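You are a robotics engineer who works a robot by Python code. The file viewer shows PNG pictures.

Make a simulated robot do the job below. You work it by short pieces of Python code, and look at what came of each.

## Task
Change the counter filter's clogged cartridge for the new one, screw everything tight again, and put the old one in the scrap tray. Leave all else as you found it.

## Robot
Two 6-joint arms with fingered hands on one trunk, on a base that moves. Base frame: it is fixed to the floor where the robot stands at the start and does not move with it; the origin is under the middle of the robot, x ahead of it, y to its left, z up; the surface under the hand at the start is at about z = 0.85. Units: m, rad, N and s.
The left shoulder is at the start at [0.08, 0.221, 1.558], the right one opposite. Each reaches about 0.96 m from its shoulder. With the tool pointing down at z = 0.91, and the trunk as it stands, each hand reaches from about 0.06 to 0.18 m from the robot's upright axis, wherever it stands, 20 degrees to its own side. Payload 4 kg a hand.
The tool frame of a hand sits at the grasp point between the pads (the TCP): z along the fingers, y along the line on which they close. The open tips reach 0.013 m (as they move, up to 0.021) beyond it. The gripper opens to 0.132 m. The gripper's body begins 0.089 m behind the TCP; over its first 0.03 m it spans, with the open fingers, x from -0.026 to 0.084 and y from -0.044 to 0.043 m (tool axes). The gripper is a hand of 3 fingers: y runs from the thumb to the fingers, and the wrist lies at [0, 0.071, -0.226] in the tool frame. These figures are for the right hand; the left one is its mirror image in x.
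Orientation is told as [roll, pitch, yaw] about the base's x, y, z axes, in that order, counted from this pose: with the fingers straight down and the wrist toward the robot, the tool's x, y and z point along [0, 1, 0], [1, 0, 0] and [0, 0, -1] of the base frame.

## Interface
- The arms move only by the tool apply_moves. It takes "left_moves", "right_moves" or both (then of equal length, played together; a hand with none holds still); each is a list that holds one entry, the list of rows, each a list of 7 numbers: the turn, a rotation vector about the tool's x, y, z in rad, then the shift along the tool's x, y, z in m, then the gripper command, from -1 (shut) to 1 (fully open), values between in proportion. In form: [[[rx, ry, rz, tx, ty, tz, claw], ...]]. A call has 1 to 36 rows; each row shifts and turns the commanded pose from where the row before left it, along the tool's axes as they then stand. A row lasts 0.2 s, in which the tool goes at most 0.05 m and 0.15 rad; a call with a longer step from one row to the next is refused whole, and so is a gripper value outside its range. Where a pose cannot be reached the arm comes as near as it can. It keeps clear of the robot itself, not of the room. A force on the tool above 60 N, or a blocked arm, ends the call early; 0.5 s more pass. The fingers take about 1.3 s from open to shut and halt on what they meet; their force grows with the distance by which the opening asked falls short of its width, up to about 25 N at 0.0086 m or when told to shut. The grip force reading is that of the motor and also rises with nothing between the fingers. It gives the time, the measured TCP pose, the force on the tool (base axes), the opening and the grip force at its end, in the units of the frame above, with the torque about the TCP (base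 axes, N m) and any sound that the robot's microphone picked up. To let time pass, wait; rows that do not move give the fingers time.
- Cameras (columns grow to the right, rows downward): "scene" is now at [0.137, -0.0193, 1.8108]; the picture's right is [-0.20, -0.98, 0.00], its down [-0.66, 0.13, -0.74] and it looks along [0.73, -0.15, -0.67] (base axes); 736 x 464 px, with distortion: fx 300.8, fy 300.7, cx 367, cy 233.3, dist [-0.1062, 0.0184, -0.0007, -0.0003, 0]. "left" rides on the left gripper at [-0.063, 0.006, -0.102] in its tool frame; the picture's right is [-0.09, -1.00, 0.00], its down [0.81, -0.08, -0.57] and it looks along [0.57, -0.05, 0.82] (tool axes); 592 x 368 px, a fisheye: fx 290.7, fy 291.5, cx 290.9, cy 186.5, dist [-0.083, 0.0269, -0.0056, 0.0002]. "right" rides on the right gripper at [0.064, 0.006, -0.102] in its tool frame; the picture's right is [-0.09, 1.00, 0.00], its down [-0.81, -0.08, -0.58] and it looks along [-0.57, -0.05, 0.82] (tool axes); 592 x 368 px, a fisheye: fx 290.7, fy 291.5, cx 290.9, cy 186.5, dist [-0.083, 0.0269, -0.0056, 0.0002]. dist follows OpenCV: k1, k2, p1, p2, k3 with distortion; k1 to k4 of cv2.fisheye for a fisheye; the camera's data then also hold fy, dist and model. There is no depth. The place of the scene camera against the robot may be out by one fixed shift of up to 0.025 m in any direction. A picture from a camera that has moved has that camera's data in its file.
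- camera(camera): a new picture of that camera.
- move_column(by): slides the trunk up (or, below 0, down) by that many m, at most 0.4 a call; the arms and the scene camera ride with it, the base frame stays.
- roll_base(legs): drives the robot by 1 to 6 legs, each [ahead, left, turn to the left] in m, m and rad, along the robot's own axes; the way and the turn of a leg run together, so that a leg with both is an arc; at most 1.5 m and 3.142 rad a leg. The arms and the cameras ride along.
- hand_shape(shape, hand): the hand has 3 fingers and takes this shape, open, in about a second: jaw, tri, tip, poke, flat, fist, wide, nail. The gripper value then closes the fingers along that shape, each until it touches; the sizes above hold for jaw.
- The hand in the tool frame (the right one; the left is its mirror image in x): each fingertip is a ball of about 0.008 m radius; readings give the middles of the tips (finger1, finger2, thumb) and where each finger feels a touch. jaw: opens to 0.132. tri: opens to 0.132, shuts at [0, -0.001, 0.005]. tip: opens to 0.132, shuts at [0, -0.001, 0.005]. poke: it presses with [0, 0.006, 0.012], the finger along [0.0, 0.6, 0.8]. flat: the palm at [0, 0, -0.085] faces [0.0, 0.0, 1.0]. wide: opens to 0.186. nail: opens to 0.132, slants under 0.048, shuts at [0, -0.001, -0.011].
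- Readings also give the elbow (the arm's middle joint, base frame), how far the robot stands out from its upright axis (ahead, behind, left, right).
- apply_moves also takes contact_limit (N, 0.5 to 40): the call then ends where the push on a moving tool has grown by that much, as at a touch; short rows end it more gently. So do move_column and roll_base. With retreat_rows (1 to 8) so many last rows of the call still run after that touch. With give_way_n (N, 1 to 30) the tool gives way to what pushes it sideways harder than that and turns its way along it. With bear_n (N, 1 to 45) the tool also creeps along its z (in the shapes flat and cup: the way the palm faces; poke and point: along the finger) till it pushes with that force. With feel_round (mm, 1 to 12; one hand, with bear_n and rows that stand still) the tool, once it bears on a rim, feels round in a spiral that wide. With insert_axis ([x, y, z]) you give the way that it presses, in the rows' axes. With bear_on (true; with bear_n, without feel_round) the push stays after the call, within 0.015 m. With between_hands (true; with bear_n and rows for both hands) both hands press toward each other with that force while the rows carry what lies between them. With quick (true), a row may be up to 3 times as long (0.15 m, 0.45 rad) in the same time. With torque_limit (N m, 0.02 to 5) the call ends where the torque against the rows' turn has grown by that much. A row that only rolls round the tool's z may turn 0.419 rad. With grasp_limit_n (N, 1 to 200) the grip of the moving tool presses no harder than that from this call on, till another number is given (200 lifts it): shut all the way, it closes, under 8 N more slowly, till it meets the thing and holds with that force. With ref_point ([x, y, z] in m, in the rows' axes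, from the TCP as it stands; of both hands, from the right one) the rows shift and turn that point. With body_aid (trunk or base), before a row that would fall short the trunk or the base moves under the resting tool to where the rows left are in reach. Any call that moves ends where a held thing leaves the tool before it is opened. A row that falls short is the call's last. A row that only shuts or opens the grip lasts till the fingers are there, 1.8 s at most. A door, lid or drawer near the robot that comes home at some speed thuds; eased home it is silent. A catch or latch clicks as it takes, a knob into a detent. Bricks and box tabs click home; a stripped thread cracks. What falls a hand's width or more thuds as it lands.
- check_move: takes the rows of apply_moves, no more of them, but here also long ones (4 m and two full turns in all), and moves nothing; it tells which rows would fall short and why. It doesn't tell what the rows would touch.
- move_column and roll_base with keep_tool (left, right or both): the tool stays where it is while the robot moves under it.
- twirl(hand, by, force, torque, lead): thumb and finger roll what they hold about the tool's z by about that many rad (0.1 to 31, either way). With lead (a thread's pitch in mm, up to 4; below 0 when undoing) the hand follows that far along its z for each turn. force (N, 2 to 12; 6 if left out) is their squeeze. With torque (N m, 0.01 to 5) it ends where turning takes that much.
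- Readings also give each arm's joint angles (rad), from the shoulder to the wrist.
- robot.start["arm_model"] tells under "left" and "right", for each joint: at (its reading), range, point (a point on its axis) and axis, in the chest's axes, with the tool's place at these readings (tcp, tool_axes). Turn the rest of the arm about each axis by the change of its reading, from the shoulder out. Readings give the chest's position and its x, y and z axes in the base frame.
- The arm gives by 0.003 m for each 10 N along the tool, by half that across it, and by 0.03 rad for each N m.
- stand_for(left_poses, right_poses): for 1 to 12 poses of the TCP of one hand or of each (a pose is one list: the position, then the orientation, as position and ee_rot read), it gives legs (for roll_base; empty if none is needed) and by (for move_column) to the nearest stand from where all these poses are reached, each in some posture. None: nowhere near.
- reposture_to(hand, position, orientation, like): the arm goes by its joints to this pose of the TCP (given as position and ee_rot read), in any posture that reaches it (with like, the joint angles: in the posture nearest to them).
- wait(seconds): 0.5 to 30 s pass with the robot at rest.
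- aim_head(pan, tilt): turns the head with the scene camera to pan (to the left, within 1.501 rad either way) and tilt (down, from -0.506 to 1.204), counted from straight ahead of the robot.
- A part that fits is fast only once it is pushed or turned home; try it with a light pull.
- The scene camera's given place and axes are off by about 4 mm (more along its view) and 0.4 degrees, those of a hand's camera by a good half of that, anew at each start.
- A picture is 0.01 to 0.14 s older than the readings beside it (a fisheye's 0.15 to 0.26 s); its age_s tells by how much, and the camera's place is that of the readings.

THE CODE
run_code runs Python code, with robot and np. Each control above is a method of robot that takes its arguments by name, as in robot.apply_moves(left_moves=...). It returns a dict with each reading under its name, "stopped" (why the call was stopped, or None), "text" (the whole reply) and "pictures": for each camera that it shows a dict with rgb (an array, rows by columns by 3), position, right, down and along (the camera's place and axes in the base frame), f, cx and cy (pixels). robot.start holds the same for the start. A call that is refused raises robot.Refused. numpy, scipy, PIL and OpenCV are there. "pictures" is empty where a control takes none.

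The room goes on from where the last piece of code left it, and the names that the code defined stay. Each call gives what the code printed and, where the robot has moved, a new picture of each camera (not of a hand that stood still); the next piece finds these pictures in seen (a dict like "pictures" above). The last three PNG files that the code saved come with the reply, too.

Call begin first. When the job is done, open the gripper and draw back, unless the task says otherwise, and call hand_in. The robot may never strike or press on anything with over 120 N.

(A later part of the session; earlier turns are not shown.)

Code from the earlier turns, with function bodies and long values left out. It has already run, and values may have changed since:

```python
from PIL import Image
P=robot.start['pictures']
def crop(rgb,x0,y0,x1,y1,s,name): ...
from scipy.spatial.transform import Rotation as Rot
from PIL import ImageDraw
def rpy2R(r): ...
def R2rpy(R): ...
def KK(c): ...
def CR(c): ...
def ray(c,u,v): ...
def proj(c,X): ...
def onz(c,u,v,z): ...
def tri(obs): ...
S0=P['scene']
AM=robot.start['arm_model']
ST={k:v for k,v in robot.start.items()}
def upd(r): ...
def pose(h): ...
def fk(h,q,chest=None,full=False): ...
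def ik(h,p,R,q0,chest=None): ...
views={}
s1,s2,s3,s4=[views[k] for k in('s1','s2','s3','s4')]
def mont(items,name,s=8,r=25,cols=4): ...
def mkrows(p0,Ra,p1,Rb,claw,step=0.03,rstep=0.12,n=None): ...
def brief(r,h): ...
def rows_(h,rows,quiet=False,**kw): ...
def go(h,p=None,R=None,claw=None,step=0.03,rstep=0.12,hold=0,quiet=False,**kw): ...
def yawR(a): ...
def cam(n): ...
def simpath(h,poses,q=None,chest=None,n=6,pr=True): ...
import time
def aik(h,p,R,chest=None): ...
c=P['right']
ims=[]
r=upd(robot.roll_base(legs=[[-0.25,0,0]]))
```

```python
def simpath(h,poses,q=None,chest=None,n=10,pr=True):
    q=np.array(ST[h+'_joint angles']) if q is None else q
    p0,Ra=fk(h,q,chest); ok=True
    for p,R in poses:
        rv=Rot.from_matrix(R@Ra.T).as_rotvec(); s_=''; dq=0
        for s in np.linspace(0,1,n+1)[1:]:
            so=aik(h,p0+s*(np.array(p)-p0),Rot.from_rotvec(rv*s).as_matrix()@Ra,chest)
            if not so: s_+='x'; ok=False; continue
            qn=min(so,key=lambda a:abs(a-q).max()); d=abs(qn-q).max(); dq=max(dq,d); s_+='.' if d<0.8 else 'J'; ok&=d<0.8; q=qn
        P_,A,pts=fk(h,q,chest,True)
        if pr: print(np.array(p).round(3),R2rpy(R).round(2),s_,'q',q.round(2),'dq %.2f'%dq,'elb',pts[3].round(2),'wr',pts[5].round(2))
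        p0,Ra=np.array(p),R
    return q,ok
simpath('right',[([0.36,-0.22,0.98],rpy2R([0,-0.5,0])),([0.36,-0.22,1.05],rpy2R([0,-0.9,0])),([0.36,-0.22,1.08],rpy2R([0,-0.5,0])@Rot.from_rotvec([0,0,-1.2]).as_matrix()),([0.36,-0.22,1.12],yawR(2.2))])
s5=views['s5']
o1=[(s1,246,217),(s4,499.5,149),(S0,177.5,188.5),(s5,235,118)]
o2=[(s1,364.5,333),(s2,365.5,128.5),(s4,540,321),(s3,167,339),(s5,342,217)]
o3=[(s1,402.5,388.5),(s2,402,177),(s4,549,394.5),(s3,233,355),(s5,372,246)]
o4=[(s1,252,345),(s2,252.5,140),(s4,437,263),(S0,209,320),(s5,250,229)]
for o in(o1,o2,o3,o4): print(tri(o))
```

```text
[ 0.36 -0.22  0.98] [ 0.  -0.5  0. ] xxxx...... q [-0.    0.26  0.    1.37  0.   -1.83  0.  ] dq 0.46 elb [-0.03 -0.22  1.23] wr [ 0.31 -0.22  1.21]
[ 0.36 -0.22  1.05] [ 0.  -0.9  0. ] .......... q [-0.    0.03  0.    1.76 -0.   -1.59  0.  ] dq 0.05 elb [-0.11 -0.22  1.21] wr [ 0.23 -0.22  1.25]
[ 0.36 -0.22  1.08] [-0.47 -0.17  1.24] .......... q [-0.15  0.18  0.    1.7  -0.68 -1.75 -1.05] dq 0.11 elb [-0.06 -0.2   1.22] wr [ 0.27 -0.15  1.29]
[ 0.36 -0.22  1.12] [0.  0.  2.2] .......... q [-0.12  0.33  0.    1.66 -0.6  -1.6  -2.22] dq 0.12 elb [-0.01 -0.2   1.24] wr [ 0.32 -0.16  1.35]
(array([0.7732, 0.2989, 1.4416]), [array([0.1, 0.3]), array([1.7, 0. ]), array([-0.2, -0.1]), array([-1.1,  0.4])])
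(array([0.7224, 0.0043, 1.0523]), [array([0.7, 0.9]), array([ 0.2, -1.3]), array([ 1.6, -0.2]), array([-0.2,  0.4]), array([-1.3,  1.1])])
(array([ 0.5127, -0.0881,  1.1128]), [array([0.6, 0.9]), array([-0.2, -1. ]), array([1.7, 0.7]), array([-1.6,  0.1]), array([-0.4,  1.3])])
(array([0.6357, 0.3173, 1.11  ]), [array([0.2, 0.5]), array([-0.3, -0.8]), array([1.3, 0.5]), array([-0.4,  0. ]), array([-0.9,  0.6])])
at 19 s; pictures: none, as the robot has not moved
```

```python
path=[([0.385,-0.215,0.962],rpy2R([0,-0.3,0])),([0.36,-0.22,1.05],rpy2R([0,-0.9,0])),([0.36,-0.22,1.08],rpy2R([0,-0.5,0])@Rot.from_rotvec([0,0,-1.2]).as_matrix()),([0.36,-0.24,1.12],yawR(2.2))]
simpath('right',path)
for p,R in path:
    r=go('right',p,R); print(r['right_joint angles'])
    if r['stopped']: break
views['r6']=cam('right')
```

```text
[ 0.385 -0.215  0.962] [ 0.  -0.3  0. ] xx........ q [-0.01  0.5   0.    0.97  0.   -1.87  0.01] dq 0.12 elb [ 0.05 -0.22  1.27] wr [ 0.39 -0.22  1.2 ]
[ 0.36 -0.22  1.05] [ 0.  -0.9  0. ] .......... q [-0.    0.03  0.    1.76 -0.   -1.59  0.  ] dq 0.13 elb [-0.11 -0.22  1.21] wr [ 0.23 -0.22  1.25]
[ 0.36 -0.22  1.08] [-0.47 -0.17  1.24] .......... q [-0.15  0.18  0.    1.7  -0.68 -1.75 -1.05] dq 0.11 elb [-0.06 -0.2   1.22] wr [ 0.27 -0.15  1.29]
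[ 0.36 -0.24  1.12] [0.  0.  2.2] .......... q [-0.08  0.33  0.    1.67 -0.58 -1.58 -2.25] dq 0.13 elb [-0.01 -0.21  1.24] wr [ 0.32 -0.18  1.35]
right t 20.6 p [0.3814, -0.2162, 0.9627] rpy [-0.002, -0.301, -0.001] F [0.0, -0.4, -0.2] T [0.05, 0.0, -0.03] w 0.1314 gf 0.1 | stop: None
   extra {"right joints allow a turn about the tool's z of": [2.967, -2.967]}
[-0.012, 0.478, 0.0, 1.014, 0.003, -1.883, 0.012]
right t 22.1 p [0.3589, -0.2202, 1.0509] rpy [0.007, -0.899, 0.001] F [-0.8, 0.0, 0.3] T [0.0, 0.0, -0.04] w 0.1314 gf 0.0 | stop: None
   extra {"right joints allow a turn about the tool's z of": [2.967, -2.967]}
[0.002, 0.026, 0.0, 1.77, 0.007, -1.592, -0.01]
right t 24.8 p [0.3603, -0.2197, 1.0799] rpy [-0.471, -0.175, 1.238] F [-0.8, 1.4, 0.5] T [0.01, -0.02, 0.01] w 0.1314 gf 0.1 | stop: None
   extra {"right joints allow a turn about the tool's z of": [0.524, -1.745]}
[-0.154, 0.183, 0.0, 1.707, -0.675, -1.751, -1.049]
right t 27.4 p [0.3598, -0.2395, 1.1199] rpy [0.002, 0.003, 2.198] F [0.1, -0.6, 0.5] T [0.0, 0.0, -0.01] w 0.1314 gf 0.0 | stop: None
   extra {"right joints allow a turn about the tool's z of": [0.698, -0.698]}
[-0.082, 0.323, 0.0, 1.679, -0.585, -1.581, -2.253]
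at 27 s; pictures: scene, right
```

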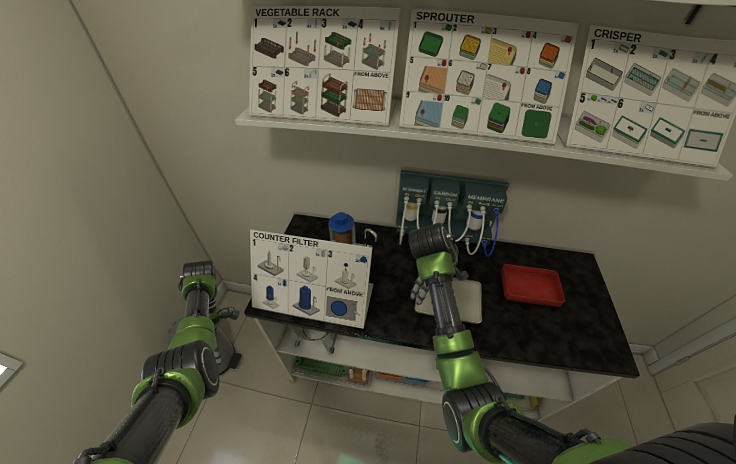

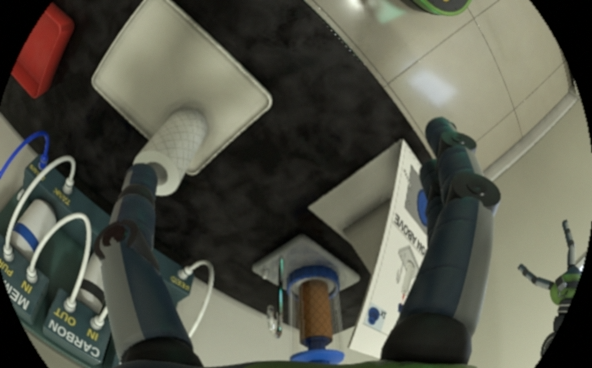

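```python
HD=-0.29; Nn=np.array([np.cos(HD),np.sin(HD),0]); Tt=np.array([-np.sin(HD),np.cos(HD),0]); Zz=np.array([0,0,1.])
def nt(p): p=np.array(p); return np.array([p@Nn,p@Tt,p[2]])
def xy(n,t,z): return n*Nn+t*Tt+z*Zz
def Rv(v): return Rot.from_rotvec(v).as_matrix()
path=[([0.35,0.40,0.965],rpy2R([0,-0.3,0])),([0.32,0.40,1.05],rpy2R([0,-0.9,0])),([0.28,0.42,1.10],rpy2R([0,-0.5,0])@Rv([0,0,1.2])),([0.2,0.44,1.16],yawR(-2.0))]
q,ok=simpath('left',path)
```

```text
[0.35  0.4   0.965] [ 0.  -0.3  0. ] .......... q [ 0.34  0.49  0.    1.   -0.13 -1.86 -0.35] dq 0.04 elb [0.03 0.29 1.27] wr [0.35 0.4  1.2 ]
[0.32 0.4  1.05] [ 0.  -0.9  0. ] .......... q [ 0.47  0.04  0.    1.75  0.09 -1.61 -0.46] dq 0.12 elb [-0.12  0.24  1.21] wr [0.19 0.4  1.25]
[0.28 0.42 1.1 ] [ 0.47 -0.17 -1.24] .......... q [ 0.36  0.05  0.    1.93 -0.53 -1.55 -1.5 ] dq 0.11 elb [-0.11  0.24  1.21] wr [0.19 0.35 1.31]
[0.2  0.44 1.16] [ 0.  0. -2.] .......... q [ 0.44  0.09  0.    2.11 -0.43 -1.64 -2.59] dq 0.12 elb [-0.1   0.25  1.21] wr [0.17 0.38 1.39]
at 27 s; pictures: none, as the robot has not moved
```

```python
def brief(r,h):
    print(h,'t',r['clock'],'p',r[h+'_position'],'rpy',r[h+'_ee_rot'],'F',r[h+'_force'],'T',r[h+'_wrist_torque'],'w',r[h+'_width'],'gf',r[h+'_finger_force'],'| stop:',r['stopped'])
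    known=set(robot.start.keys())
    ex={k:v for k,v in r.items() if k not in known and 'allow a turn' not in k}
    if ex: print('   extra',ex)
for p,R in path:
    r=go('left',p,R)
    if r['stopped']: break
print(r['text'])
r6=views['r6']
crop(r6['rgb'],230,200,400,368,6,'a.png')
```

```text
left t 29.4 p [0.3482, 0.3993, 0.9681] rpy [-0.004, -0.303, -0.002] F [0.4, -0.2, 0.2] T [-0.03, -0.01, -0.01] w 0.1319 gf 0.1 | stop: None
left t 31.1 p [0.3203, 0.4019, 1.0488] rpy [0.01, -0.901, -0.003] F [-0.2, 0.2, 0.3] T [0.01, 0.01, 0.0] w 0.1319 gf 0.0 | stop: None
left t 33.8 p [0.2799, 0.4185, 1.1005] rpy [0.468, -0.174, -1.241] F [0.1, 0.0, -0.1] T [0.0, 0.02, 0.01] w 0.1319 gf 0.0 | stop: None
left t 36.1 p [0.2005, 0.4419, 1.1595] rpy [-0.002, 0.0, -2.0] F [0.5, 0.2, -0.2] T [0.01, 0.02, 0.0] w 0.1319 gf 0.1 | stop: None
clock: 36.1
left_position: [0.2005, 0.4419, 1.1595]
left_ee_rot: [-0.002, 0.0, -2.0]
left_force: [0.5, 0.2, -0.2]
left_wrist_torque: [0.01, 0.02, 0.0]
left_width: 0.1319
left_finger_force: 0.1
left_shape: jaw
left_fingertips: [[-0.012, 0.0739, 0.0051], [0.0124, 0.0743, 0.0049], [0.0, -0.0756, 0.0041]]
left_joint angles: [0.44, 0.086, 0.0, 2.128, -0.431, -1.635, -2.595]
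left_elbow: [-0.1011, 0.2481, 1.2121]
right_position: [0.3598, -0.2397, 1.1201]
right_ee_rot: [0.0, 0.004, 2.198]
right_force: [-0.3, -0.4, -0.6]
right_wrist_torque: [0.0, -0.01, 0.0]
right_width: 0.1314
right_finger_force: 0.1
right_shape: jaw
right_fingertips: [[0.0123, 0.0745, 0.005], [-0.0119, 0.0749, 0.0053], [0.0003, -0.0749, 0.0037]]
right_joint angles: [-0.084, 0.325, 0.0, 1.674, -0.585, -1.58, -2.251]
right_elbow: [-0.0116, -0.2075, 1.2385]
left joints allow a turn about the tool's z of: [0.349, -0.698]
trunk travel left (down, up): [-0.835, 0.005]
robot x, y, heading: [-0.2452, 0.001, -0.002]
stands out: [0.665, 0.29, 0.525, 0.313]
chest position: [-0.2421, 0.001, 1.5824]
chest axes: [[1.0, -0.0035, -0.0023], [0.0035, 1.0, -0.0004], [0.0023, 0.0004, 1.0]]
head pan, tilt: [-0.099, 0.801]
at 36 s; pictures: scene, left, a.png
```

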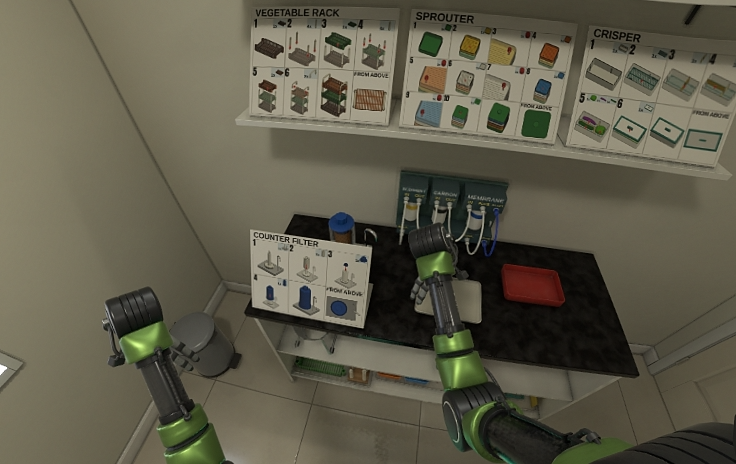

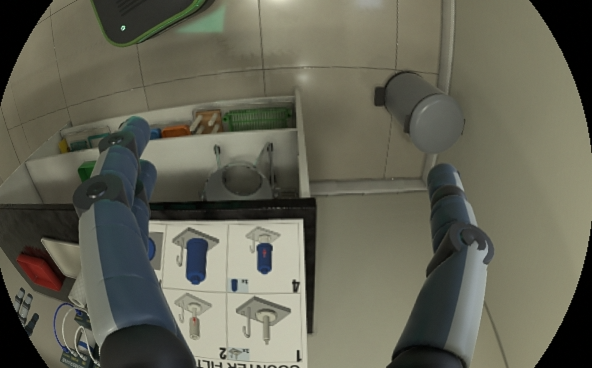

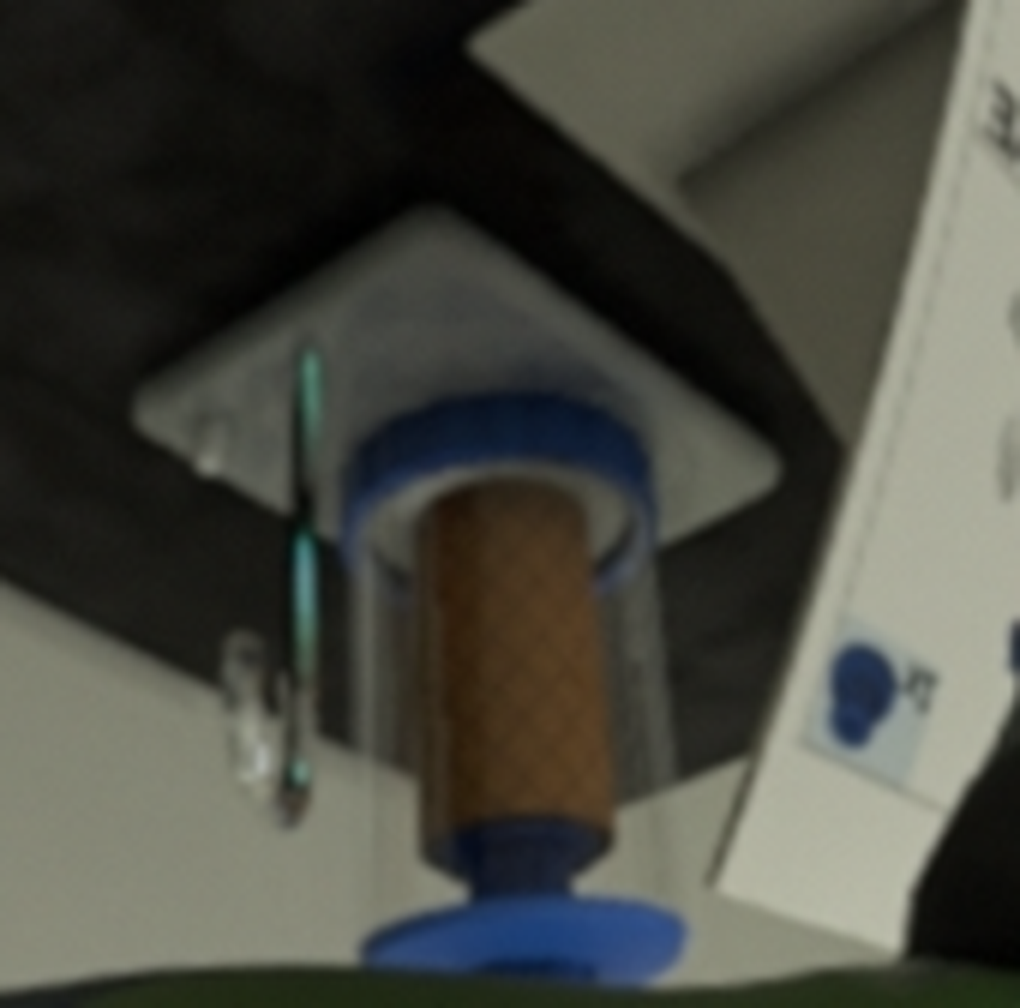

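```python
for o in([(S0,389.5,228),(s5,402,170)],[(S0,517,257),(s5,508,199)],[(S0,503,270),(s5,498,209)],[(S0,498,322),(s5,488,254)]):
    X,e=tri(o); print(nt(X),e)
go('right',[0.27,-0.26,1.12],yawR(2.2))
views['s7']=cam('scene')
r=upd(robot.roll_base(legs=[[0.235,0.02,0]])); brief(r,'right'); print(r['robot x, y, heading'])
views['r8']=cam('right'); views['s8']=cam('scene'); views['l8']=cam('left')
```

```text
[0.8787 0.0117 1.167 ] [array([ 0.9, -0.3]), array([-0.7,  0.2])]
[ 0.7896 -0.381   1.1592] [array([ 0.4, -0.3]), array([-0.4,  0.2])]
[ 0.7755 -0.3521  1.116 ] [array([ 1.8, -1. ]), array([-1.6,  0.8])]
[ 0.6582 -0.3422  1.0009] [array([ 0.6, -0.3]), array([-0.5,  0.2])]
right t 37.6 p [0.2702, -0.2615, 1.1201] rpy [0.0, 0.004, 2.198] F [1.5, -0.9, -0.8] T [0.03, 0.01, -0.01] w 0.1314 gf 0.1 | stop: None
right t 39.8 p [0.504, -0.238, 1.1211] rpy [-0.005, -0.001, 2.204] F [-0.9, 0.1, -0.2] T [-0.01, 0.02, 0.03] w 0.1314 gf 0.1 | stop: None
[-0.0103, 0.0179, -0.004]
at 40 s; pictures: scene, right, left
```

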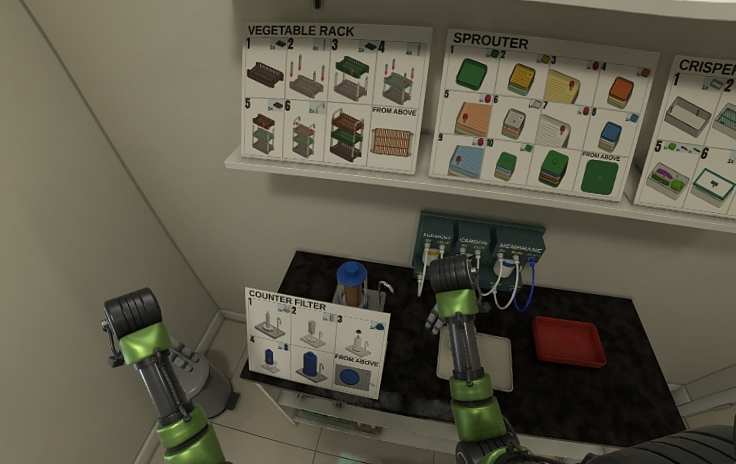

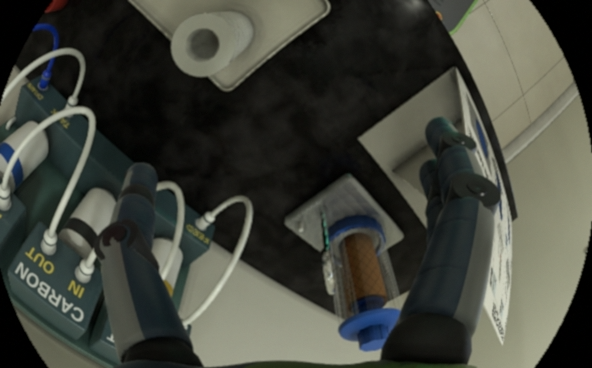

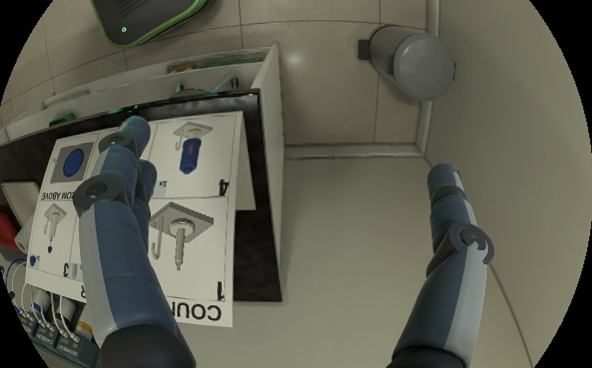

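```python
def dbox(p,lo,hi): 
    return np.linalg.norm(np.maximum(np.maximum(np.array(lo)-p,p-np.array(hi)),0),axis=-1)
def dcard(p):
    a=np.array([0.366,0.85]);b=np.array([0.518,1.115]);q=p[:,[0,2]];s=np.clip((q-a)@(b-a)/((b-a)@(b-a)),0,1)
    d=np.linalg.norm(q-a-s[:,None]*(b-a),axis=1);dt=np.maximum(np.maximum(0.055-p[:,1],p[:,1]-0.49),0);return np.hypot(d,dt)
OBS={'shelf':lambda p:dbox(p,[0.652,-1,1.42],[1,0.52,1.8]),'wall':lambda p:0.88-p[:,0],'RO':lambda p:dbox(p,[0.76,-0.39,0.85],[1,0.03,1.18]),
 'tubes':lambda p:dbox(p,[0.655,-0.36,0.88],[0.8,0.02,1.12]),'card':dcard,'top':lambda p:dbox(p,[0.344,-0.9,0.8],[1,0.51,0.85])}
def spheres(h,q,w=0.132,chest=None):
    P_,A,pts=fk(h,q,chest,True); sx=1 if h=='right' else -1; S=[]
    for s in np.linspace(0,1,5): S.append(('upper',pts[1]+s*(pts[3]-pts[1]),0.065))
    for s in np.linspace(0,1,8): S.append(('fore',pts[3]+s*(pts[5]-pts[3]),0.06 if s<0.3 else 0.045))
    L=[('wrist',[0,.071,-.226],.062),('flange',[0,.03,-.172],.045),('palm',[0,0,-.115],.048),('cam',[.066*sx,.006,-.112],.028)]
    for s in np.linspace(0,1,4):
        y=0.045+s*(w/2+0.008-0.045)+0.012*np.sin(np.pi*s);z=-0.085+s*0.09
        L+=[('fing',[.012,y,z],.011),('fing',[-.012,y,z],.011),('thumb',[0,-y,z],.011)]
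    for n,v,r in L: S.append((n,P_+A@np.array(v),r))
    return S
def clear(h,q,w=0.132,chest=None):
    S=spheres(h,q,w,chest);p=np.array([nt(s[1]) for s in S]);r=np.array([s[2] for s in S]);o={}
    for k,f in OBS.items():
        d=f(p)-r;i=d.argmin();o[k]=(round(float(d[i]),3),S[i][0])
    return o
def simpath(h,poses,q=None,chest=None,n=10,pr=True,w=None,lim=0.06):
    q=np.array(ST[h+'_joint angles']) if q is None else q; w=ST[h+'_width'] if w is None else w
    p0,Ra=fk(h,q,chest); ok=True
    for p,R in poses:
        rv=Rot.from_matrix(R@Ra.T).as_rotvec(); s_=''; dq=0; cl={}
        for s in np.linspace(0,1,n+1)[1:]:
            so=aik(h,p0+s*(np.array(p)-p0),Rv(rv*s)@Ra,chest)
            if not so: s_+='x'; ok=False; continue
            qn=min(so,key=lambda a:abs(a-q).max()); d=abs(qn-q).max(); dq=max(dq,d); s_+='.' if d<0.8 else 'J'; ok&=d<0.8; q=qn
            for k,v in clear(h,q,w,chest).items():
                if v[0]<cl.get(k,(lim,))[0]: cl[k]=v
        if pr: print(nt(p).round(3),R2rpy(R).round(2),s_,'q',q.round(2),cl)
        p0,Ra=np.array(p),R
    return q,ok
r8=views['r8'];l8=views['l8']
print(tri([(r6,349.5,347.5),(l8,27,265)]))
print(tri([(r6,302,234),(r8,348,173)]),tri([(r6,252,268),(r8,284,222)]),tri([(r6,360,277),(r8,404,235)]))
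print(tri([(r6,308,207),(r8,358,137)]))
path=[(xy(0.60,-0.02,1.14),yawR(2.3)),(xy(0.63,0.08,1.14),yawR(2.3)),(xy(0.66,0.16,1.12),yawR(2.3)),(xy(0.69,0.21,1.10),yawR(2.3))]
simpath('right',path)
```

```text
(array([ 0.5059, -0.077 ,  1.097 ]), [array([  5.4, -12.4]), array([-0.1,  7.6])])
(array([ 0.6135, -0.0675,  0.8432]), [array([-0.4, -0.4]), array([0.5, 0.4])]) (array([ 0.7585, -0.1002,  0.8381]), [array([-0.4, -0.3]), array([0.5, 0.4])]) (array([0.6697, 0.124 , 0.8391]), [array([0.3, 0.4]), array([-0.3, -0.4])])
(array([ 0.5543, -0.0929,  0.8443]), [array([-0.5, -0.4]), array([0.5, 0.4])])
[ 0.6  -0.02  1.14] [0.  0.  2.3] .......... q [-0.14  0.28  0.    1.79 -0.56 -1.63 -2.33] {'tubes': (0.001, 'thumb'), 'card': (0.031, 'fing')}
[0.63 0.08 1.14] [0.  0.  2.3] .......... q [-0.28  0.47  0.    1.5  -0.62 -1.62 -2.16] {'tubes': (0.004, 'thumb'), 'card': (0.022, 'fing'), 'shelf': (0.036, 'wrist'), 'RO': (0.056, 'thumb')}
[0.66 0.16 1.12] [0.  0.  2.3] .......... q [-0.37  0.67  0.    1.1  -0.65 -1.51 -1.98] {'shelf': (0.029, 'wrist'), 'RO': (0.055, 'thumb'), 'tubes': (0.021, 'thumb'), 'card': (0.039, 'fing')}
[0.69 0.21 1.1 ] [0.  0.  2.3] .......... q [-0.4   0.92  0.    0.58 -0.68 -1.31 -1.78] {'shelf': (0.029, 'wrist')}
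at 40 s; pictures: none, as the robot has not moved
```

```python
path=[(xy(0.585,-0.02,1.145),yawR(2.3)),(xy(0.625,0.08,1.145),yawR(2.3))]
for i,(p,R) in enumerate(path):
    r=go('right',p,R,hold=2); views[f'r{9+i}']=cam('right')
    if r['stopped']: break
Image.fromarray(np.vstack([views['r9']['rgb'],views['r10']['rgb']])).resize((1184,1472),Image.LANCZOS).save('a.png')
```

```text
right t 41.2 p [0.56, -0.1868, 1.1449] rpy [0.001, 0.0, 2.297] F [0.5, -0.1, 0.7] T [0.02, 0.0, 0.01] w 0.1314 gf 0.1 | stop: None
   extra {'left_mean force': [-0.07, -0.07, -0.17], 'right_mean force': [0.07, 0.14, -0.28]}
right t 42.7 p [0.6216, -0.1006, 1.1445] rpy [0.001, 0.0, 2.297] F [-0.3, 0.5, 0.6] T [0.05, -0.02, 0.02] w 0.1314 gf 0.0 | stop: None
   extra {'left_mean force': [0.0, 0.1, 0.11], 'right_mean force': [0.1, -0.09, -0.25]}
at 43 s; pictures: scene, right, left, a.png
```

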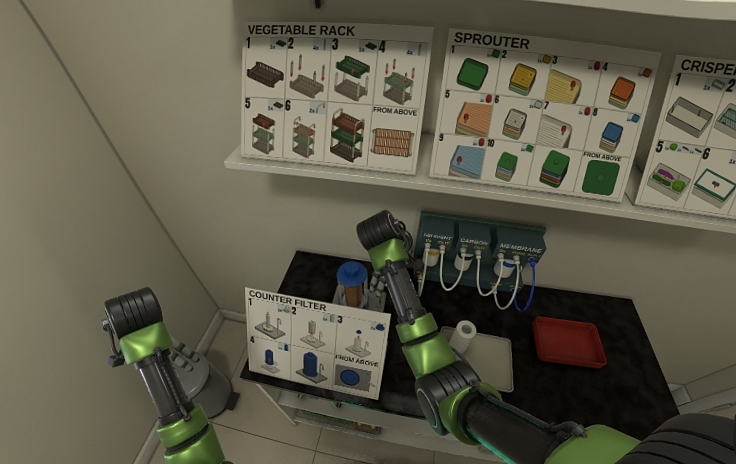

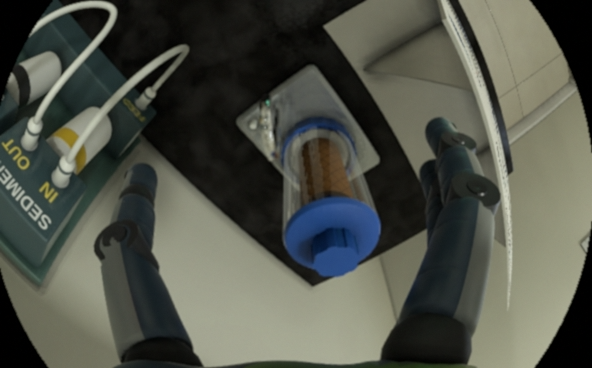

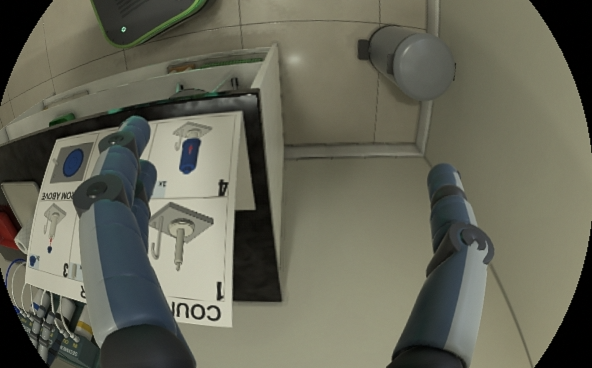

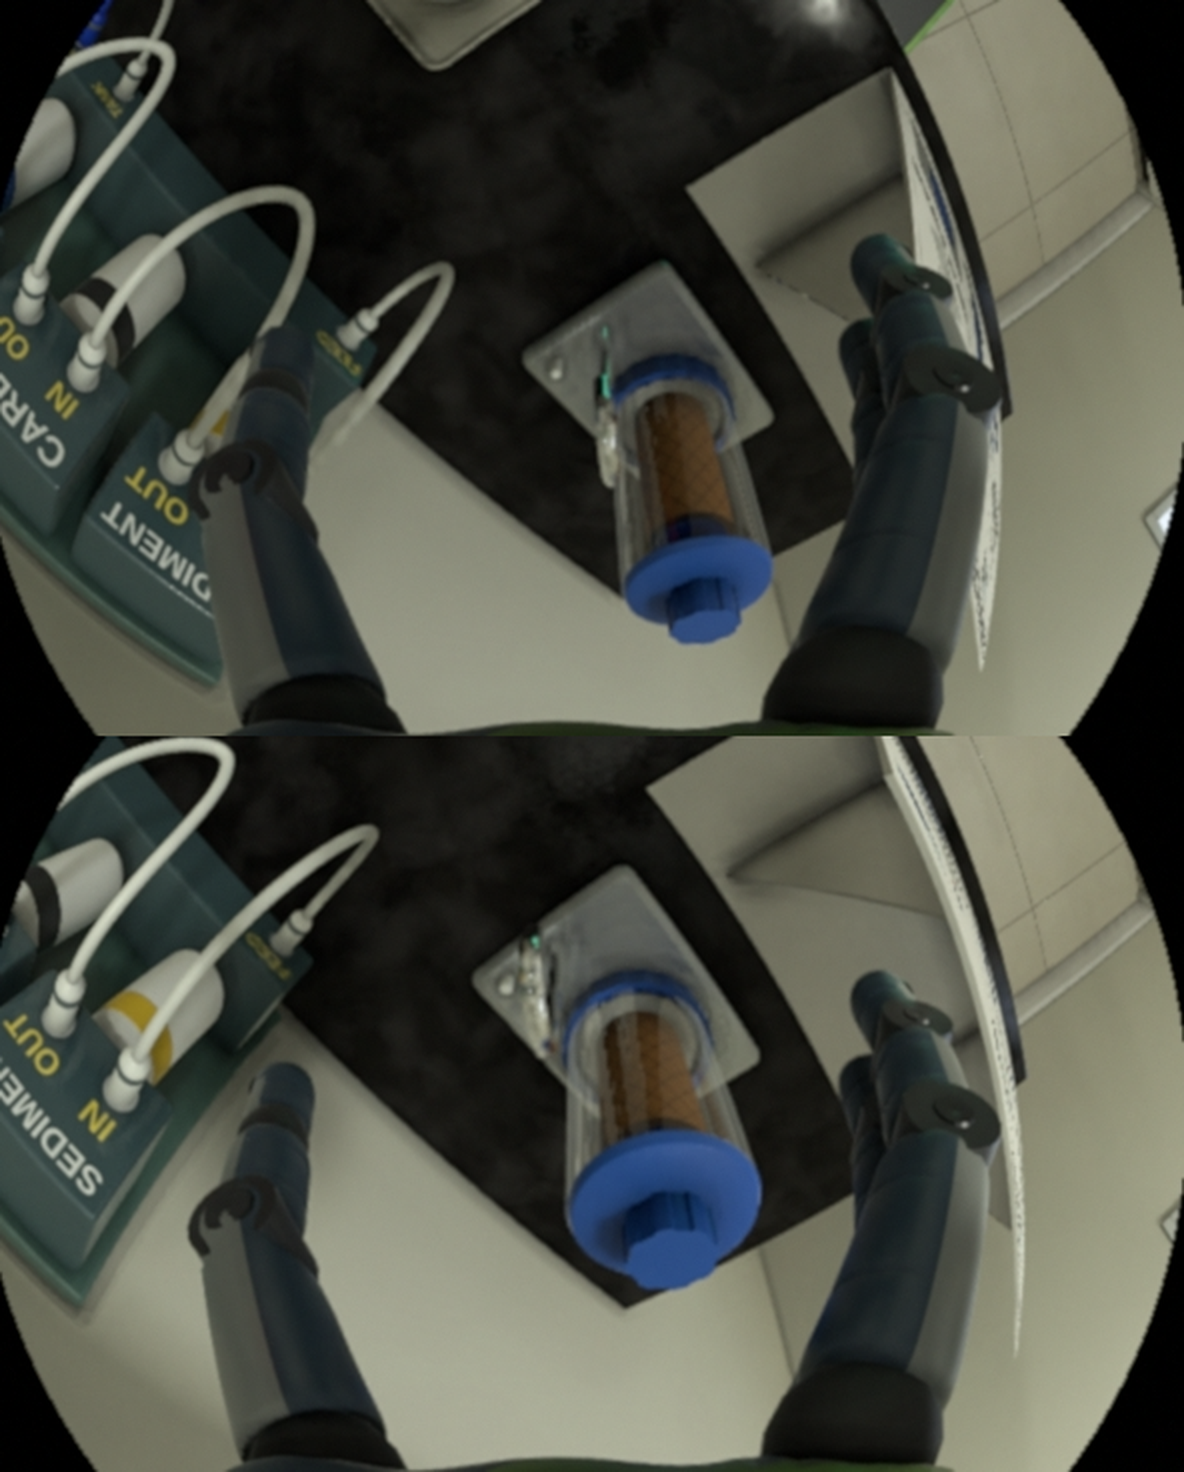

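```python
r9,r10=views['r9'],views['r10']
def T3(name,o):
    X,e=tri(o); print(name,X,'nt',nt(X),np.array(e).ravel()); return X
K=T3('knob',[(r9,352,313),(r10,335.5,261.5),(r8,373,341)])
T3('plateFR',[(r9,331,131),(r10,311.5,64.5),(r8,348,173)])
T3('plateBR',[(r9,261,179),(r10,235.5,122),(r8,284,222)])
T3('plateFL',[(r9,387,210),(r10,380.5,161),(r8,404,235)])
T3('foot',[(r9,342.5,93.5),(r10,323,26),(r8,358,137)])
T3('tabBL',[(r10,312.5,286),(l8,283,301)])
T3('cardTL',[(r9,491,335),(r10,508.5,311),(l8,232,327)])
T3('feedtube',[(r9,222,133),(r10,186,47),(r8,246,199)])
def overlay(c,curves,box,s,pts=None):
    x0,y0,x1,y1=box; im=Image.fromarray(c['rgb'][y0:y1,x0:x1]).resize((int((x1-x0)*s),int((y1-y0)*s)),Image.BICUBIC); d=ImageDraw.Draw(im)
    for C in curves:
        uv=(proj(c,C)-[x0,y0]+.5)*s
        for u,v in uv: d.ellipse([u-1,v-1,u+1,v+1],fill=(255,255,0))
    return im
def circ(cx,cy,z,r,n=48): a=np.linspace(0,2*np.pi,n,endpoint=False); return np.c_[cx+r*np.cos(a),cy+r*np.sin(a),z+0*a]
def hcat(ims,name):
    H=max(i.size[1] for i in ims);o=Image.new('RGB',(sum(i.size[0] for i in ims),H));x=0
    for i in ims:o.paste(i,(x,0));x+=i.size[0]
    o.save(name)
cs=[circ(K[0],K[1],K[2],0.018),circ(K[0],K[1],K[2]-0.022,0.042),circ(K[0],K[1],0.87,0.044)]
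hcat([overlay(r8,cs,(300,190,420,368),5),overlay(r9,cs,(280,160,400,338),5),overlay(r10,cs,(270,105,390,283),5)],'a.png')
```

```text
knob [0.7186 0.0245 1.0663] nt [0.6816 0.229  1.0663] [ 0.4 -1.6  0.4  0.9 -0.5  0.9]
plateFR [ 0.6146 -0.0695  0.8444] nt [0.6089 0.1091 0.8444] [ 0.5 -1.1  0.4  0.4 -0.8  0.8]
plateBR [ 0.7464 -0.1091  0.8538] nt [0.7465 0.1089 0.8538] [ 0.2  0.1  0.5 -0.2 -0.6  0.1]
plateFL [0.6679 0.1173 0.8471] nt [0.6065 0.3033 0.8471] [ 0.7 -1.2  0.2  0.6 -0.8  0.7]
foot [ 0.5587 -0.0907  0.8348] nt [0.5613 0.0729 0.8348] [ 0.8 -0.8  0.6  0.2 -1.3  0.7]
tabBL [1.0022 0.2434 0.842 ] nt [0.8908 0.5198 0.842 ] [-0.   0.2 -0.1 -0.1]
cardTL [0.6369 0.3194 1.1118] nt [0.519  0.4881 1.1118] [ 0.4  0.9 -0.7 -0.2 -0.3 -1.1]
feedtube [ 0.6588 -0.2092  0.9536] nt [ 0.6911 -0.012   0.9536] [ 0.5 -1.4 -0.2  0.7 -0.2  0.8]
at 43 s; pictures: a.png
```

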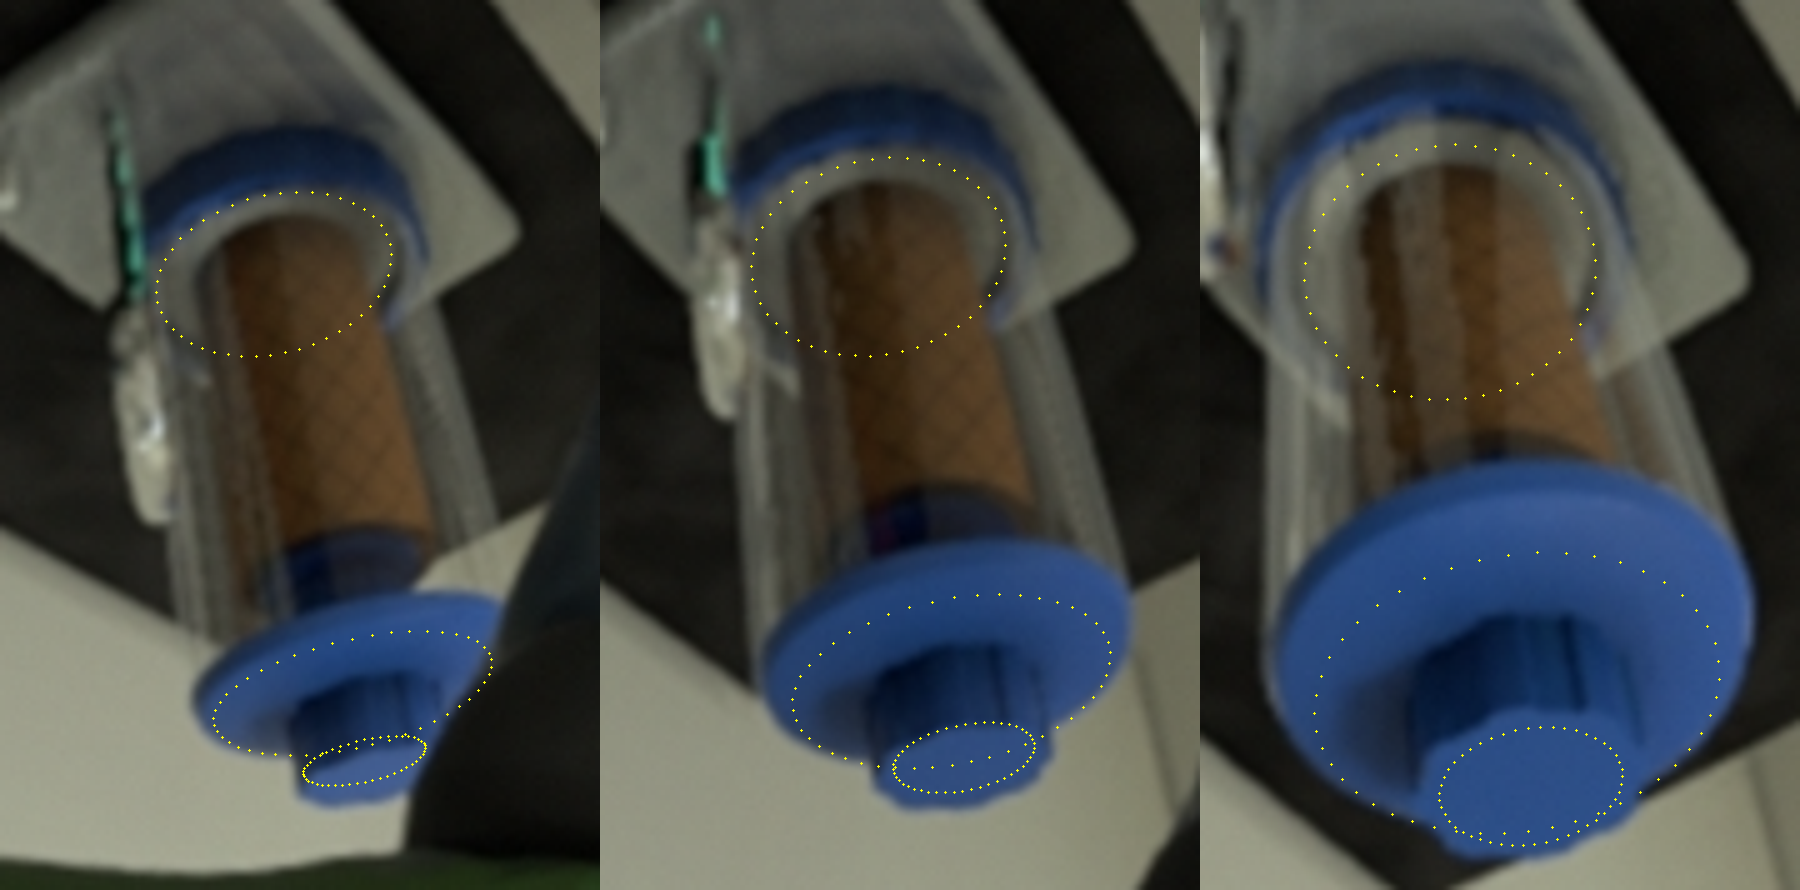

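```python
path=[(xy(0.66,0.16,1.125),yawR(2.3)),(xy(0.682,0.225,1.11),yawR(2.3)),(xy(0.682,0.225,1.11),yawR(3.05)),(xy(0.682,0.225,1.11),yawR(1.75))]
simpath('right',path)
```

```text
[0.66  0.16  1.125] [0.  0.  2.3] .......... q [-0.37  0.66  0.    1.15 -0.65 -1.53 -1.99] {'shelf': (0.025, 'wrist'), 'tubes': (0.023, 'thumb'), 'card': (0.034, 'fing')}
[0.682 0.225 1.11 ] [0.  0.  2.3] .......... q [-0.42  0.9   0.    0.65 -0.68 -1.36 -1.79] {'shelf': (0.024, 'wrist')}
[0.682 0.225 1.11 ] [0.   0.   3.05] .......... q [-0.37  0.72  0.    0.99 -0.33 -1.09 -2.62] {'shelf': (0.028, 'wrist')}
[0.682 0.225 1.11 ] [0.   0.   1.75] .......xxx q [-0.43  0.98  0.    0.49 -0.7  -1.41 -1.62] {'shelf': (0.025, 'wrist')}
at 43 s; pictures: none, as the robot has not moved
```

```python
def chestat(x,y,z,hd=0): return (np.array([x+0.006,y,z]),Rv([0,0,hd]))
def yawmap(p,chest,h='right',lo=60,hi=210):
    s=''
    for y in np.radians(np.arange(lo,hi+1,5)):
        so=aik(h,p,yawR(y),chest); s+='n' if any(q[5]<0 and q[6]<0 and q[3]>0.2 for q in so) else '.'
    return s
print(' '*26,''.join(f'{a:<6d}' for a in range(60,211,30)))
for bx,by in((-0.01,0.018),(0.02,0.10),(0.035,0.15)):
  for cz in(1.583,1.53,1.48):
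    ch=chestat(bx,by,cz)
    for z in(0.96,1.01,1.05,1.2): print(f'{bx:6.3f} {by:5.3f} {cz:5.3f} {z:5.2f}  ',yawmap([K[0],K[1],z],ch), '  new:',yawmap([0.54,-0.29,0.95],ch,lo=30,hi=180) if z==0.96 else '')
```

```text
60    90    120   150   180   210   
-0.010 0.018 1.583  0.96   ...............................   new: nnnnnnnnnnnnnnnnnnnnnnnnnnn....
-0.010 0.018 1.583  1.01   .....................nnnnnn....   new: 
-0.010 0.018 1.583  1.05   .................nnnnnnnnnn....   new: 
-0.010 0.018 1.583  1.20   ........nnnnnnnnnnnnnnnnnnn....   new: 
-0.010 0.018 1.530  0.96   .....................nnnnnn....   new: ....nnnnnnnnnnnnnnnnnnnnnnn....
-0.010 0.018 1.530  1.01   ................nnnnnnnnnnn....   new: 
-0.010 0.018 1.530  1.05   .............nnnnnnnnnnnnnn....   new: 
-0.010 0.018 1.530  1.20   .......nnnnnnnnnnnnnnnnnnnn....   new: 
-0.010 0.018 1.480  0.96   ................nnnnnnnnnnn....   new: .......nnnnnnnnnnnnnnnnnnnn....
-0.010 0.018 1.480  1.01   ............nnnnnnnnnnnnnnn....   new: 
-0.010 0.018 1.480  1.05   ..........nnnnnnnnnnnnnnnnn....   new: 
-0.010 0.018 1.480  1.20   ......nnnnnnnnnnnnnnnnnnnnn....   new: 
 0.020 0.100 1.583  0.96   ...............nnnnnnnnnnn.....   new: nnnnnnnnnnnnnnnnnnnnnnnnn......
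 0.020 0.100 1.583  1.01   ..........nnnnnnnnnnnnnnnn.....   new: 
 0.020 0.100 1.583  1.05   .......nnnnnnnnnnnnnnnnnnn.....   new: 
 0.020 0.100 1.583  1.20   ......nnnnnnnnnnnnnnnnnnnn.....   new: 
 0.020 0.100 1.530  0.96   ..........nnnnnnnnnnnnnnnn.....   new: ...nnnnnnnnnnnnnnnnnnnnnn......
 0.020 0.100 1.530  1.01   ......nnnnnnnnnnnnnnnnnnnn.....   new: 
 0.020 0.100 1.530  1.05   ...nnnnnnnnnnnnnnnnnnnnnnn.....   new: 
 0.020 0.100 1.530  1.20   ........nnnnnnnnnnnnnnnnn......   new: 
 0.020 0.100 1.480  0.96   ......nnnnnnnnnnnnnnnnnnnn.....   new: .....nnnnnnnnnnnnnnnnnnnn......
 0.020 0.100 1.480  1.01   ..nnnnnnnnnnnnnnnnnnnnnnnn.....   new: 
 0.020 0.100 1.480  1.05   ..nnnnnnnnnnnnnnnnnnnnnnnn.....   new: 
 0.020 0.100 1.480  1.20   ..........nnnnnnnnnnnnnnn......   new: 
 0.035 0.150 1.583  0.96   ..........nnnnnnnnnnnnnnn......   new: nnnnnnnnnnnnnnnnnnnnnnnn.......
 0.035 0.150 1.583  1.01   .....nnnnnnnnnnnnnnnnnnnn......   new: 
 0.035 0.150 1.583  1.05   ..nnnnnnnnnnnnnnnnnnnnnnn......   new: 
 0.035 0.150 1.583  1.20   .......nnnnnnnnnnnnnnnnnn......   new: 
 0.035 0.150 1.530  0.96   .....nnnnnnnnnnnnnnnnnnnn......   new: .nnnnnnnnnnnnnnnnnnnnnnn.......
 0.035 0.150 1.530  1.01   nnnnnnnnnnnnnnnnnnnnnnnnn......   new: 
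 0.035 0.150 1.530  1.05   nnnnnnnnnnnnnnnnnnnnnnnnn......   new: 
 0.035 0.150 1.530  1.20   ........nnnnnnnnnnnnnnnnn......   new: 
 0.035 0.150 1.480  0.96   nnnnnnnnnnnnnnnnnnnnnnnnn......   new: ....nnnnnnnnnnnnnnnnnnnn.......
 0.035 0.150 1.480  1.01   ..nnnnnnnnnnnnnnnnnnnnnnn......   new: 
 0.035 0.150 1.480  1.05   ....nnnnnnnnnnnnnnnnnnnnn......   new: 
 0.035 0.150 1.480  1.20   ..........nnnnnnnnnnnnnn.......   new:
at 43 s; pictures: none, as the robot has not moved
```

```python
print('left wall',nt(onz(l8,430,157,0.0)))
r=upd(robot.roll_base(legs=[[0.045,0.132,0]])); brief(r,'right'); print(r['robot x, y, heading'])
r=upd(robot.move_column(by=-0.03)); brief(r,'right'); print(r['chest position'])
upd(robot.aim_head(pan=-0.25,tilt=0.85))
upd(robot.wait(seconds=0.5))
views['r11']=cam('right')
path=[(xy(0.682,0.225,1.11),yawR(2.3)),(xy(0.682,0.225,1.11),yawR(3.05)),(xy(0.682,0.225,1.11),yawR(1.6))]
simpath('right',path)
```

```text
left wall [0.9463 1.304  0.    ]
right t 44.9 p [0.6646, 0.0331, 1.144] rpy [-0.001, -0.001, 2.295] F [-0.3, -0.1, 0.1] T [0.0, -0.01, 0.01] w 0.1314 gf 0.1 | stop: None
[0.0361, 0.1541, 0.0]
right t 46.1 p [0.666, 0.0333, 1.1139] rpy [0.001, 0.0, 2.295] F [0.4, 0.2, -0.1] T [0.03, -0.03, 0.01] w 0.1314 gf 0.1 | stop: None
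[0.0395, 0.1564, 1.5532]
[0.682 0.225 1.11 ] [0.  0.  2.3] .......... q [-0.24  0.58  0.    1.32 -0.61 -1.54 -2.15] {'shelf': (0.027, 'wrist'), 'card': (0.034, 'fing')}
[0.682 0.225 1.11 ] [0.   0.   3.05] .......... q [-0.17  0.49  0.    1.47 -0.18 -1.29 -2.89] {'shelf': (0.028, 'wrist')}
[0.682 0.225 1.11 ] [0.  0.  1.6] .......... q [-0.25  0.73  0.    1.05 -0.72 -1.88 -1.54] {'shelf': (0.022, 'wrist')}
at 48 s; pictures: scene, right, left
```

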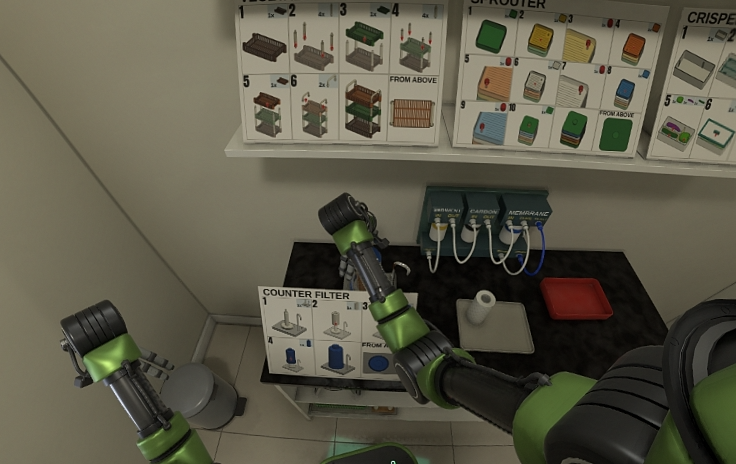

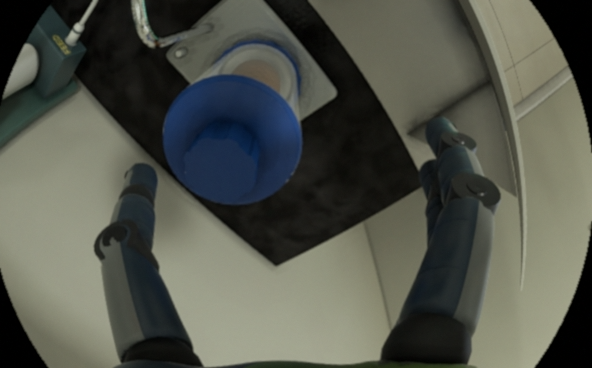

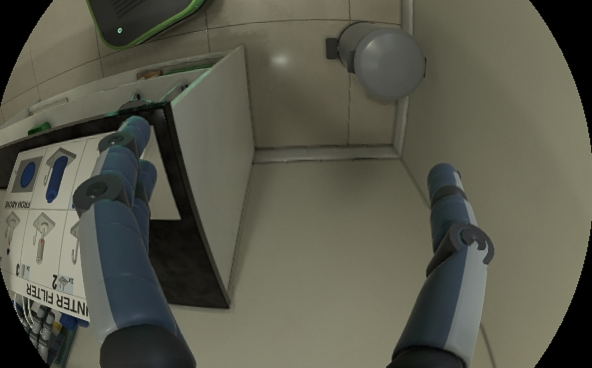

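```python
def camrel(h,c):
    p,R=pose(h); return R.T@(c['position']-p), CR(c)@R
lc=cam('left'); CP={'left':camrel('left',lc),'right':camrel('right',cam('right'))}
print(CP)
def fakecam(h,p,R):
    c=dict(lc); c['position']=p+R@CP[h][0]; M=CP[h][1]@R.T; c['right'],c['down'],c['along']=M; return c
rng=np.random.default_rng(0); res=[]
tg=np.array([[K[0],K[1],0.86],[K[0],K[1],1.13]])
t0=time.time()
for i in range(6000):
    cp=xy(rng.uniform(.58,.75),rng.uniform(.44,.56),rng.uniform(1.0,1.18))
    a=np.array([K[0],K[1],0.99])-cp; a/=np.linalg.norm(a); a=a+rng.normal(0,.1,3); a/=np.linalg.norm(a)
    ri=np.cross(a,Zz); ri/=np.linalg.norm(ri); ri=Rv(a*rng.uniform(-np.pi,np.pi))@ri
    M=np.array([ri,np.cross(a,ri),a]); R=M.T@CP['left'][1]; p=cp-R@CP['left'][0]
    uv=proj(fakecam('left',p,R),tg)
    if not(np.all(uv[:,0]>190)&np.all(uv[:,0]<400)&np.all(uv[:,1]>10)&np.all(uv[:,1]<350)): continue
    for q in aik('left',p,R):
        rg=np.array(AM['left']['range']); mg=np.delete(np.minimum(q-rg[:,0],rg[:,1]-q),2).min()
        if mg<0.15: continue
        c=clear('left',q); m=min(v[0] for v in c.values())
        dk=min(np.hypot(*(s[1]-K)[:2])-s[2] for s in spheres('left',q))
        if m>0.04 and dk>0.14: res.append((np.linalg.norm(cp-[K[0],K[1],0.97])+0.5*abs(cp[2]-1.0),m,dk,p,R,q,nt(cp)))
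res.sort(key=lambda a:a[0]); print(len(res),time.time()-t0,ST['left_joint angles'])
for a in res[:14]: print(round(a[0],3),a[1],round(a[2],3),nt(a[3]),R2rpy(a[4]).round(2),a[5].round(2),a[6])
```

```text
{'left': (array([-0.064 ,  0.0062, -0.1022]), array([[-0.0932, -0.9956,  0.0007],
       [ 0.816 , -0.0768, -0.573 ],
       [ 0.5705, -0.0529,  0.8196]])), 'right': (array([ 0.0641,  0.0056, -0.1016]), array([[-0.0908,  0.9959, -0.0039],
       [-0.8148, -0.0766, -0.5747],
       [-0.5726, -0.049 ,  0.8184]]))}
445 9.304227113723755 [0.442, 0.082, 0.0, 2.128, -0.428, -1.632, -2.595]
0.303 0.047 0.149 [0.65   0.3777 1.0214] [ 0.82 -0.19  2.99] [-0.05  0.72  0.    0.63 -2.27  0.93 -0.12] [0.6324 0.4948 1.0454]
0.314 0.046 0.156 [0.6253 0.3978 1.0311] [ 1.07 -0.09  2.87] [ 0.05  0.83  0.    0.3  -1.85  1.04 -0.54] [0.6167 0.5181 1.0253]
0.314 0.046 0.156 [0.6253 0.3978 1.0311] [ 1.07 -0.09  2.87] [ 0.05  0.83  0.    0.3   1.3  -1.04  2.6 ] [0.6167 0.5181 1.0253]
0.315 0.05 0.157 [0.6518 0.4063 1.0056] [ 0.87 -0.4  -3.07] [-0.    0.81  0.    0.4  -2.31  0.85  0.1 ] [0.6105 0.5183 1.0238]
0.323 0.06 0.149 [0.7037 0.3902 1.0245] [0.65 0.18 2.83] [-0.07  0.86  0.    0.37 -1.95  0.75 -0.78] [0.6932 0.5035 1.0649]
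0.323 0.06 0.149 [0.7037 0.3902 1.0245] [0.65 0.18 2.83] [-0.07  0.86  0.    0.37  1.19 -0.75  2.36] [0.6932 0.5035 1.0649]
0.323 0.041 0.154 [0.6561 0.3935 1.0203] [ 0.7  -0.09  3.09] [-0.07  0.6   0.    0.89 -2.46  0.87  0.03] [0.6262 0.5043 1.0578]
0.326 0.045 0.16 [0.6184 0.393  1.0199] [ 0.78 -0.64 -3.02] [-0.02  0.77  0.    0.55 -2.54  1.1   0.42] [0.5826 0.5054 1.0459]
0.326 0.045 0.16 [0.6184 0.393  1.0199] [ 0.78 -0.64 -3.02] [-0.02  0.77  0.    0.55  0.6  -1.1  -2.72] [0.5826 0.5054 1.0459]
0.326 0.053 0.179 [0.6179 0.4239 0.9993] [0.97 0.2  2.83] [ 0.1   0.77  0.    0.29 -1.65  1.05 -0.98] [0.6136 0.5445 1.0034]
0.326 0.053 0.179 [0.6179 0.4239 0.9993] [0.97 0.2  2.83] [ 0.1   0.77  0.    0.29  1.49 -1.05  2.16] [0.6136 0.5445 1.0034]
0.328 0.058 0.145 [0.6443 0.3868 1.0308] [ 0.69 -0.29 -3.06] [-0.08  0.61  0.    0.92 -2.63  1.    0.34] [0.6081 0.4953 1.0694]
0.328 0.058 0.145 [0.6443 0.3868 1.0308] [ 0.69 -0.29 -3.06] [-0.08  0.61  0.    0.92  0.51 -1.   -2.8 ] [0.6081 0.4953 1.0694]
0.329 0.065 0.17 [0.659  0.4019 1.0489] [ 1.03 -0.13  2.96] [ 0.03  0.89  0.    0.26 -1.9   0.94 -0.44] [0.6396 0.521  1.0476]
at 48 s; pictures: none, as the robot has not moved
```

```python
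RL=rpy2R([0.72,-0.3,-3.04])
pathL=[(xy(0.45,0.68,1.16),rpy2R([0.2,-0.3,-2.4])),(xy(0.62,0.62,1.15),rpy2R([0.5,-0.35,-2.8])),(xy(0.65,0.50,1.08),RL),(xy(0.65,0.415,1.03),RL)]
q,ok=simpath('left',pathL,lim=0.1)
p,R=pathL[-1]; print(proj(fakecam('left',p,R),[[K[0],K[1],z] for z in(0.85,1.0,1.066,1.15,1.2)]))
```

```text
[0.45 0.68 1.16] [ 0.2 -0.3 -2.4] .......... q [ 0.36  0.47  0.    1.68 -0.01 -1.72 -2.66] {}
[0.62 0.62 1.15] [ 0.5  -0.35 -2.8 ] .......... q [ 0.23  0.8   0.    0.99  0.34 -1.36 -2.77] {'card': (0.099, 'fing')}
[0.65 0.5  1.08] [ 0.72 -0.3  -3.04] .......... q [ 0.1   0.74  0.    0.84  0.6  -1.11 -2.92] {'card': (0.046, 'fing')}
[0.65  0.415 1.03 ] [ 0.72 -0.3  -3.04] .......... q [-0.03  0.65  0.    0.85  0.56 -0.97 -2.84] {'card': (0.049, 'fing')}
[[300.4964  75.1333]
 [252.4671 182.1161]
 [228.8509 239.7037]
 [201.82   310.8571]
 [188.6729 348.0748]]
at 48 s; pictures: none, as the robot has not moved
```

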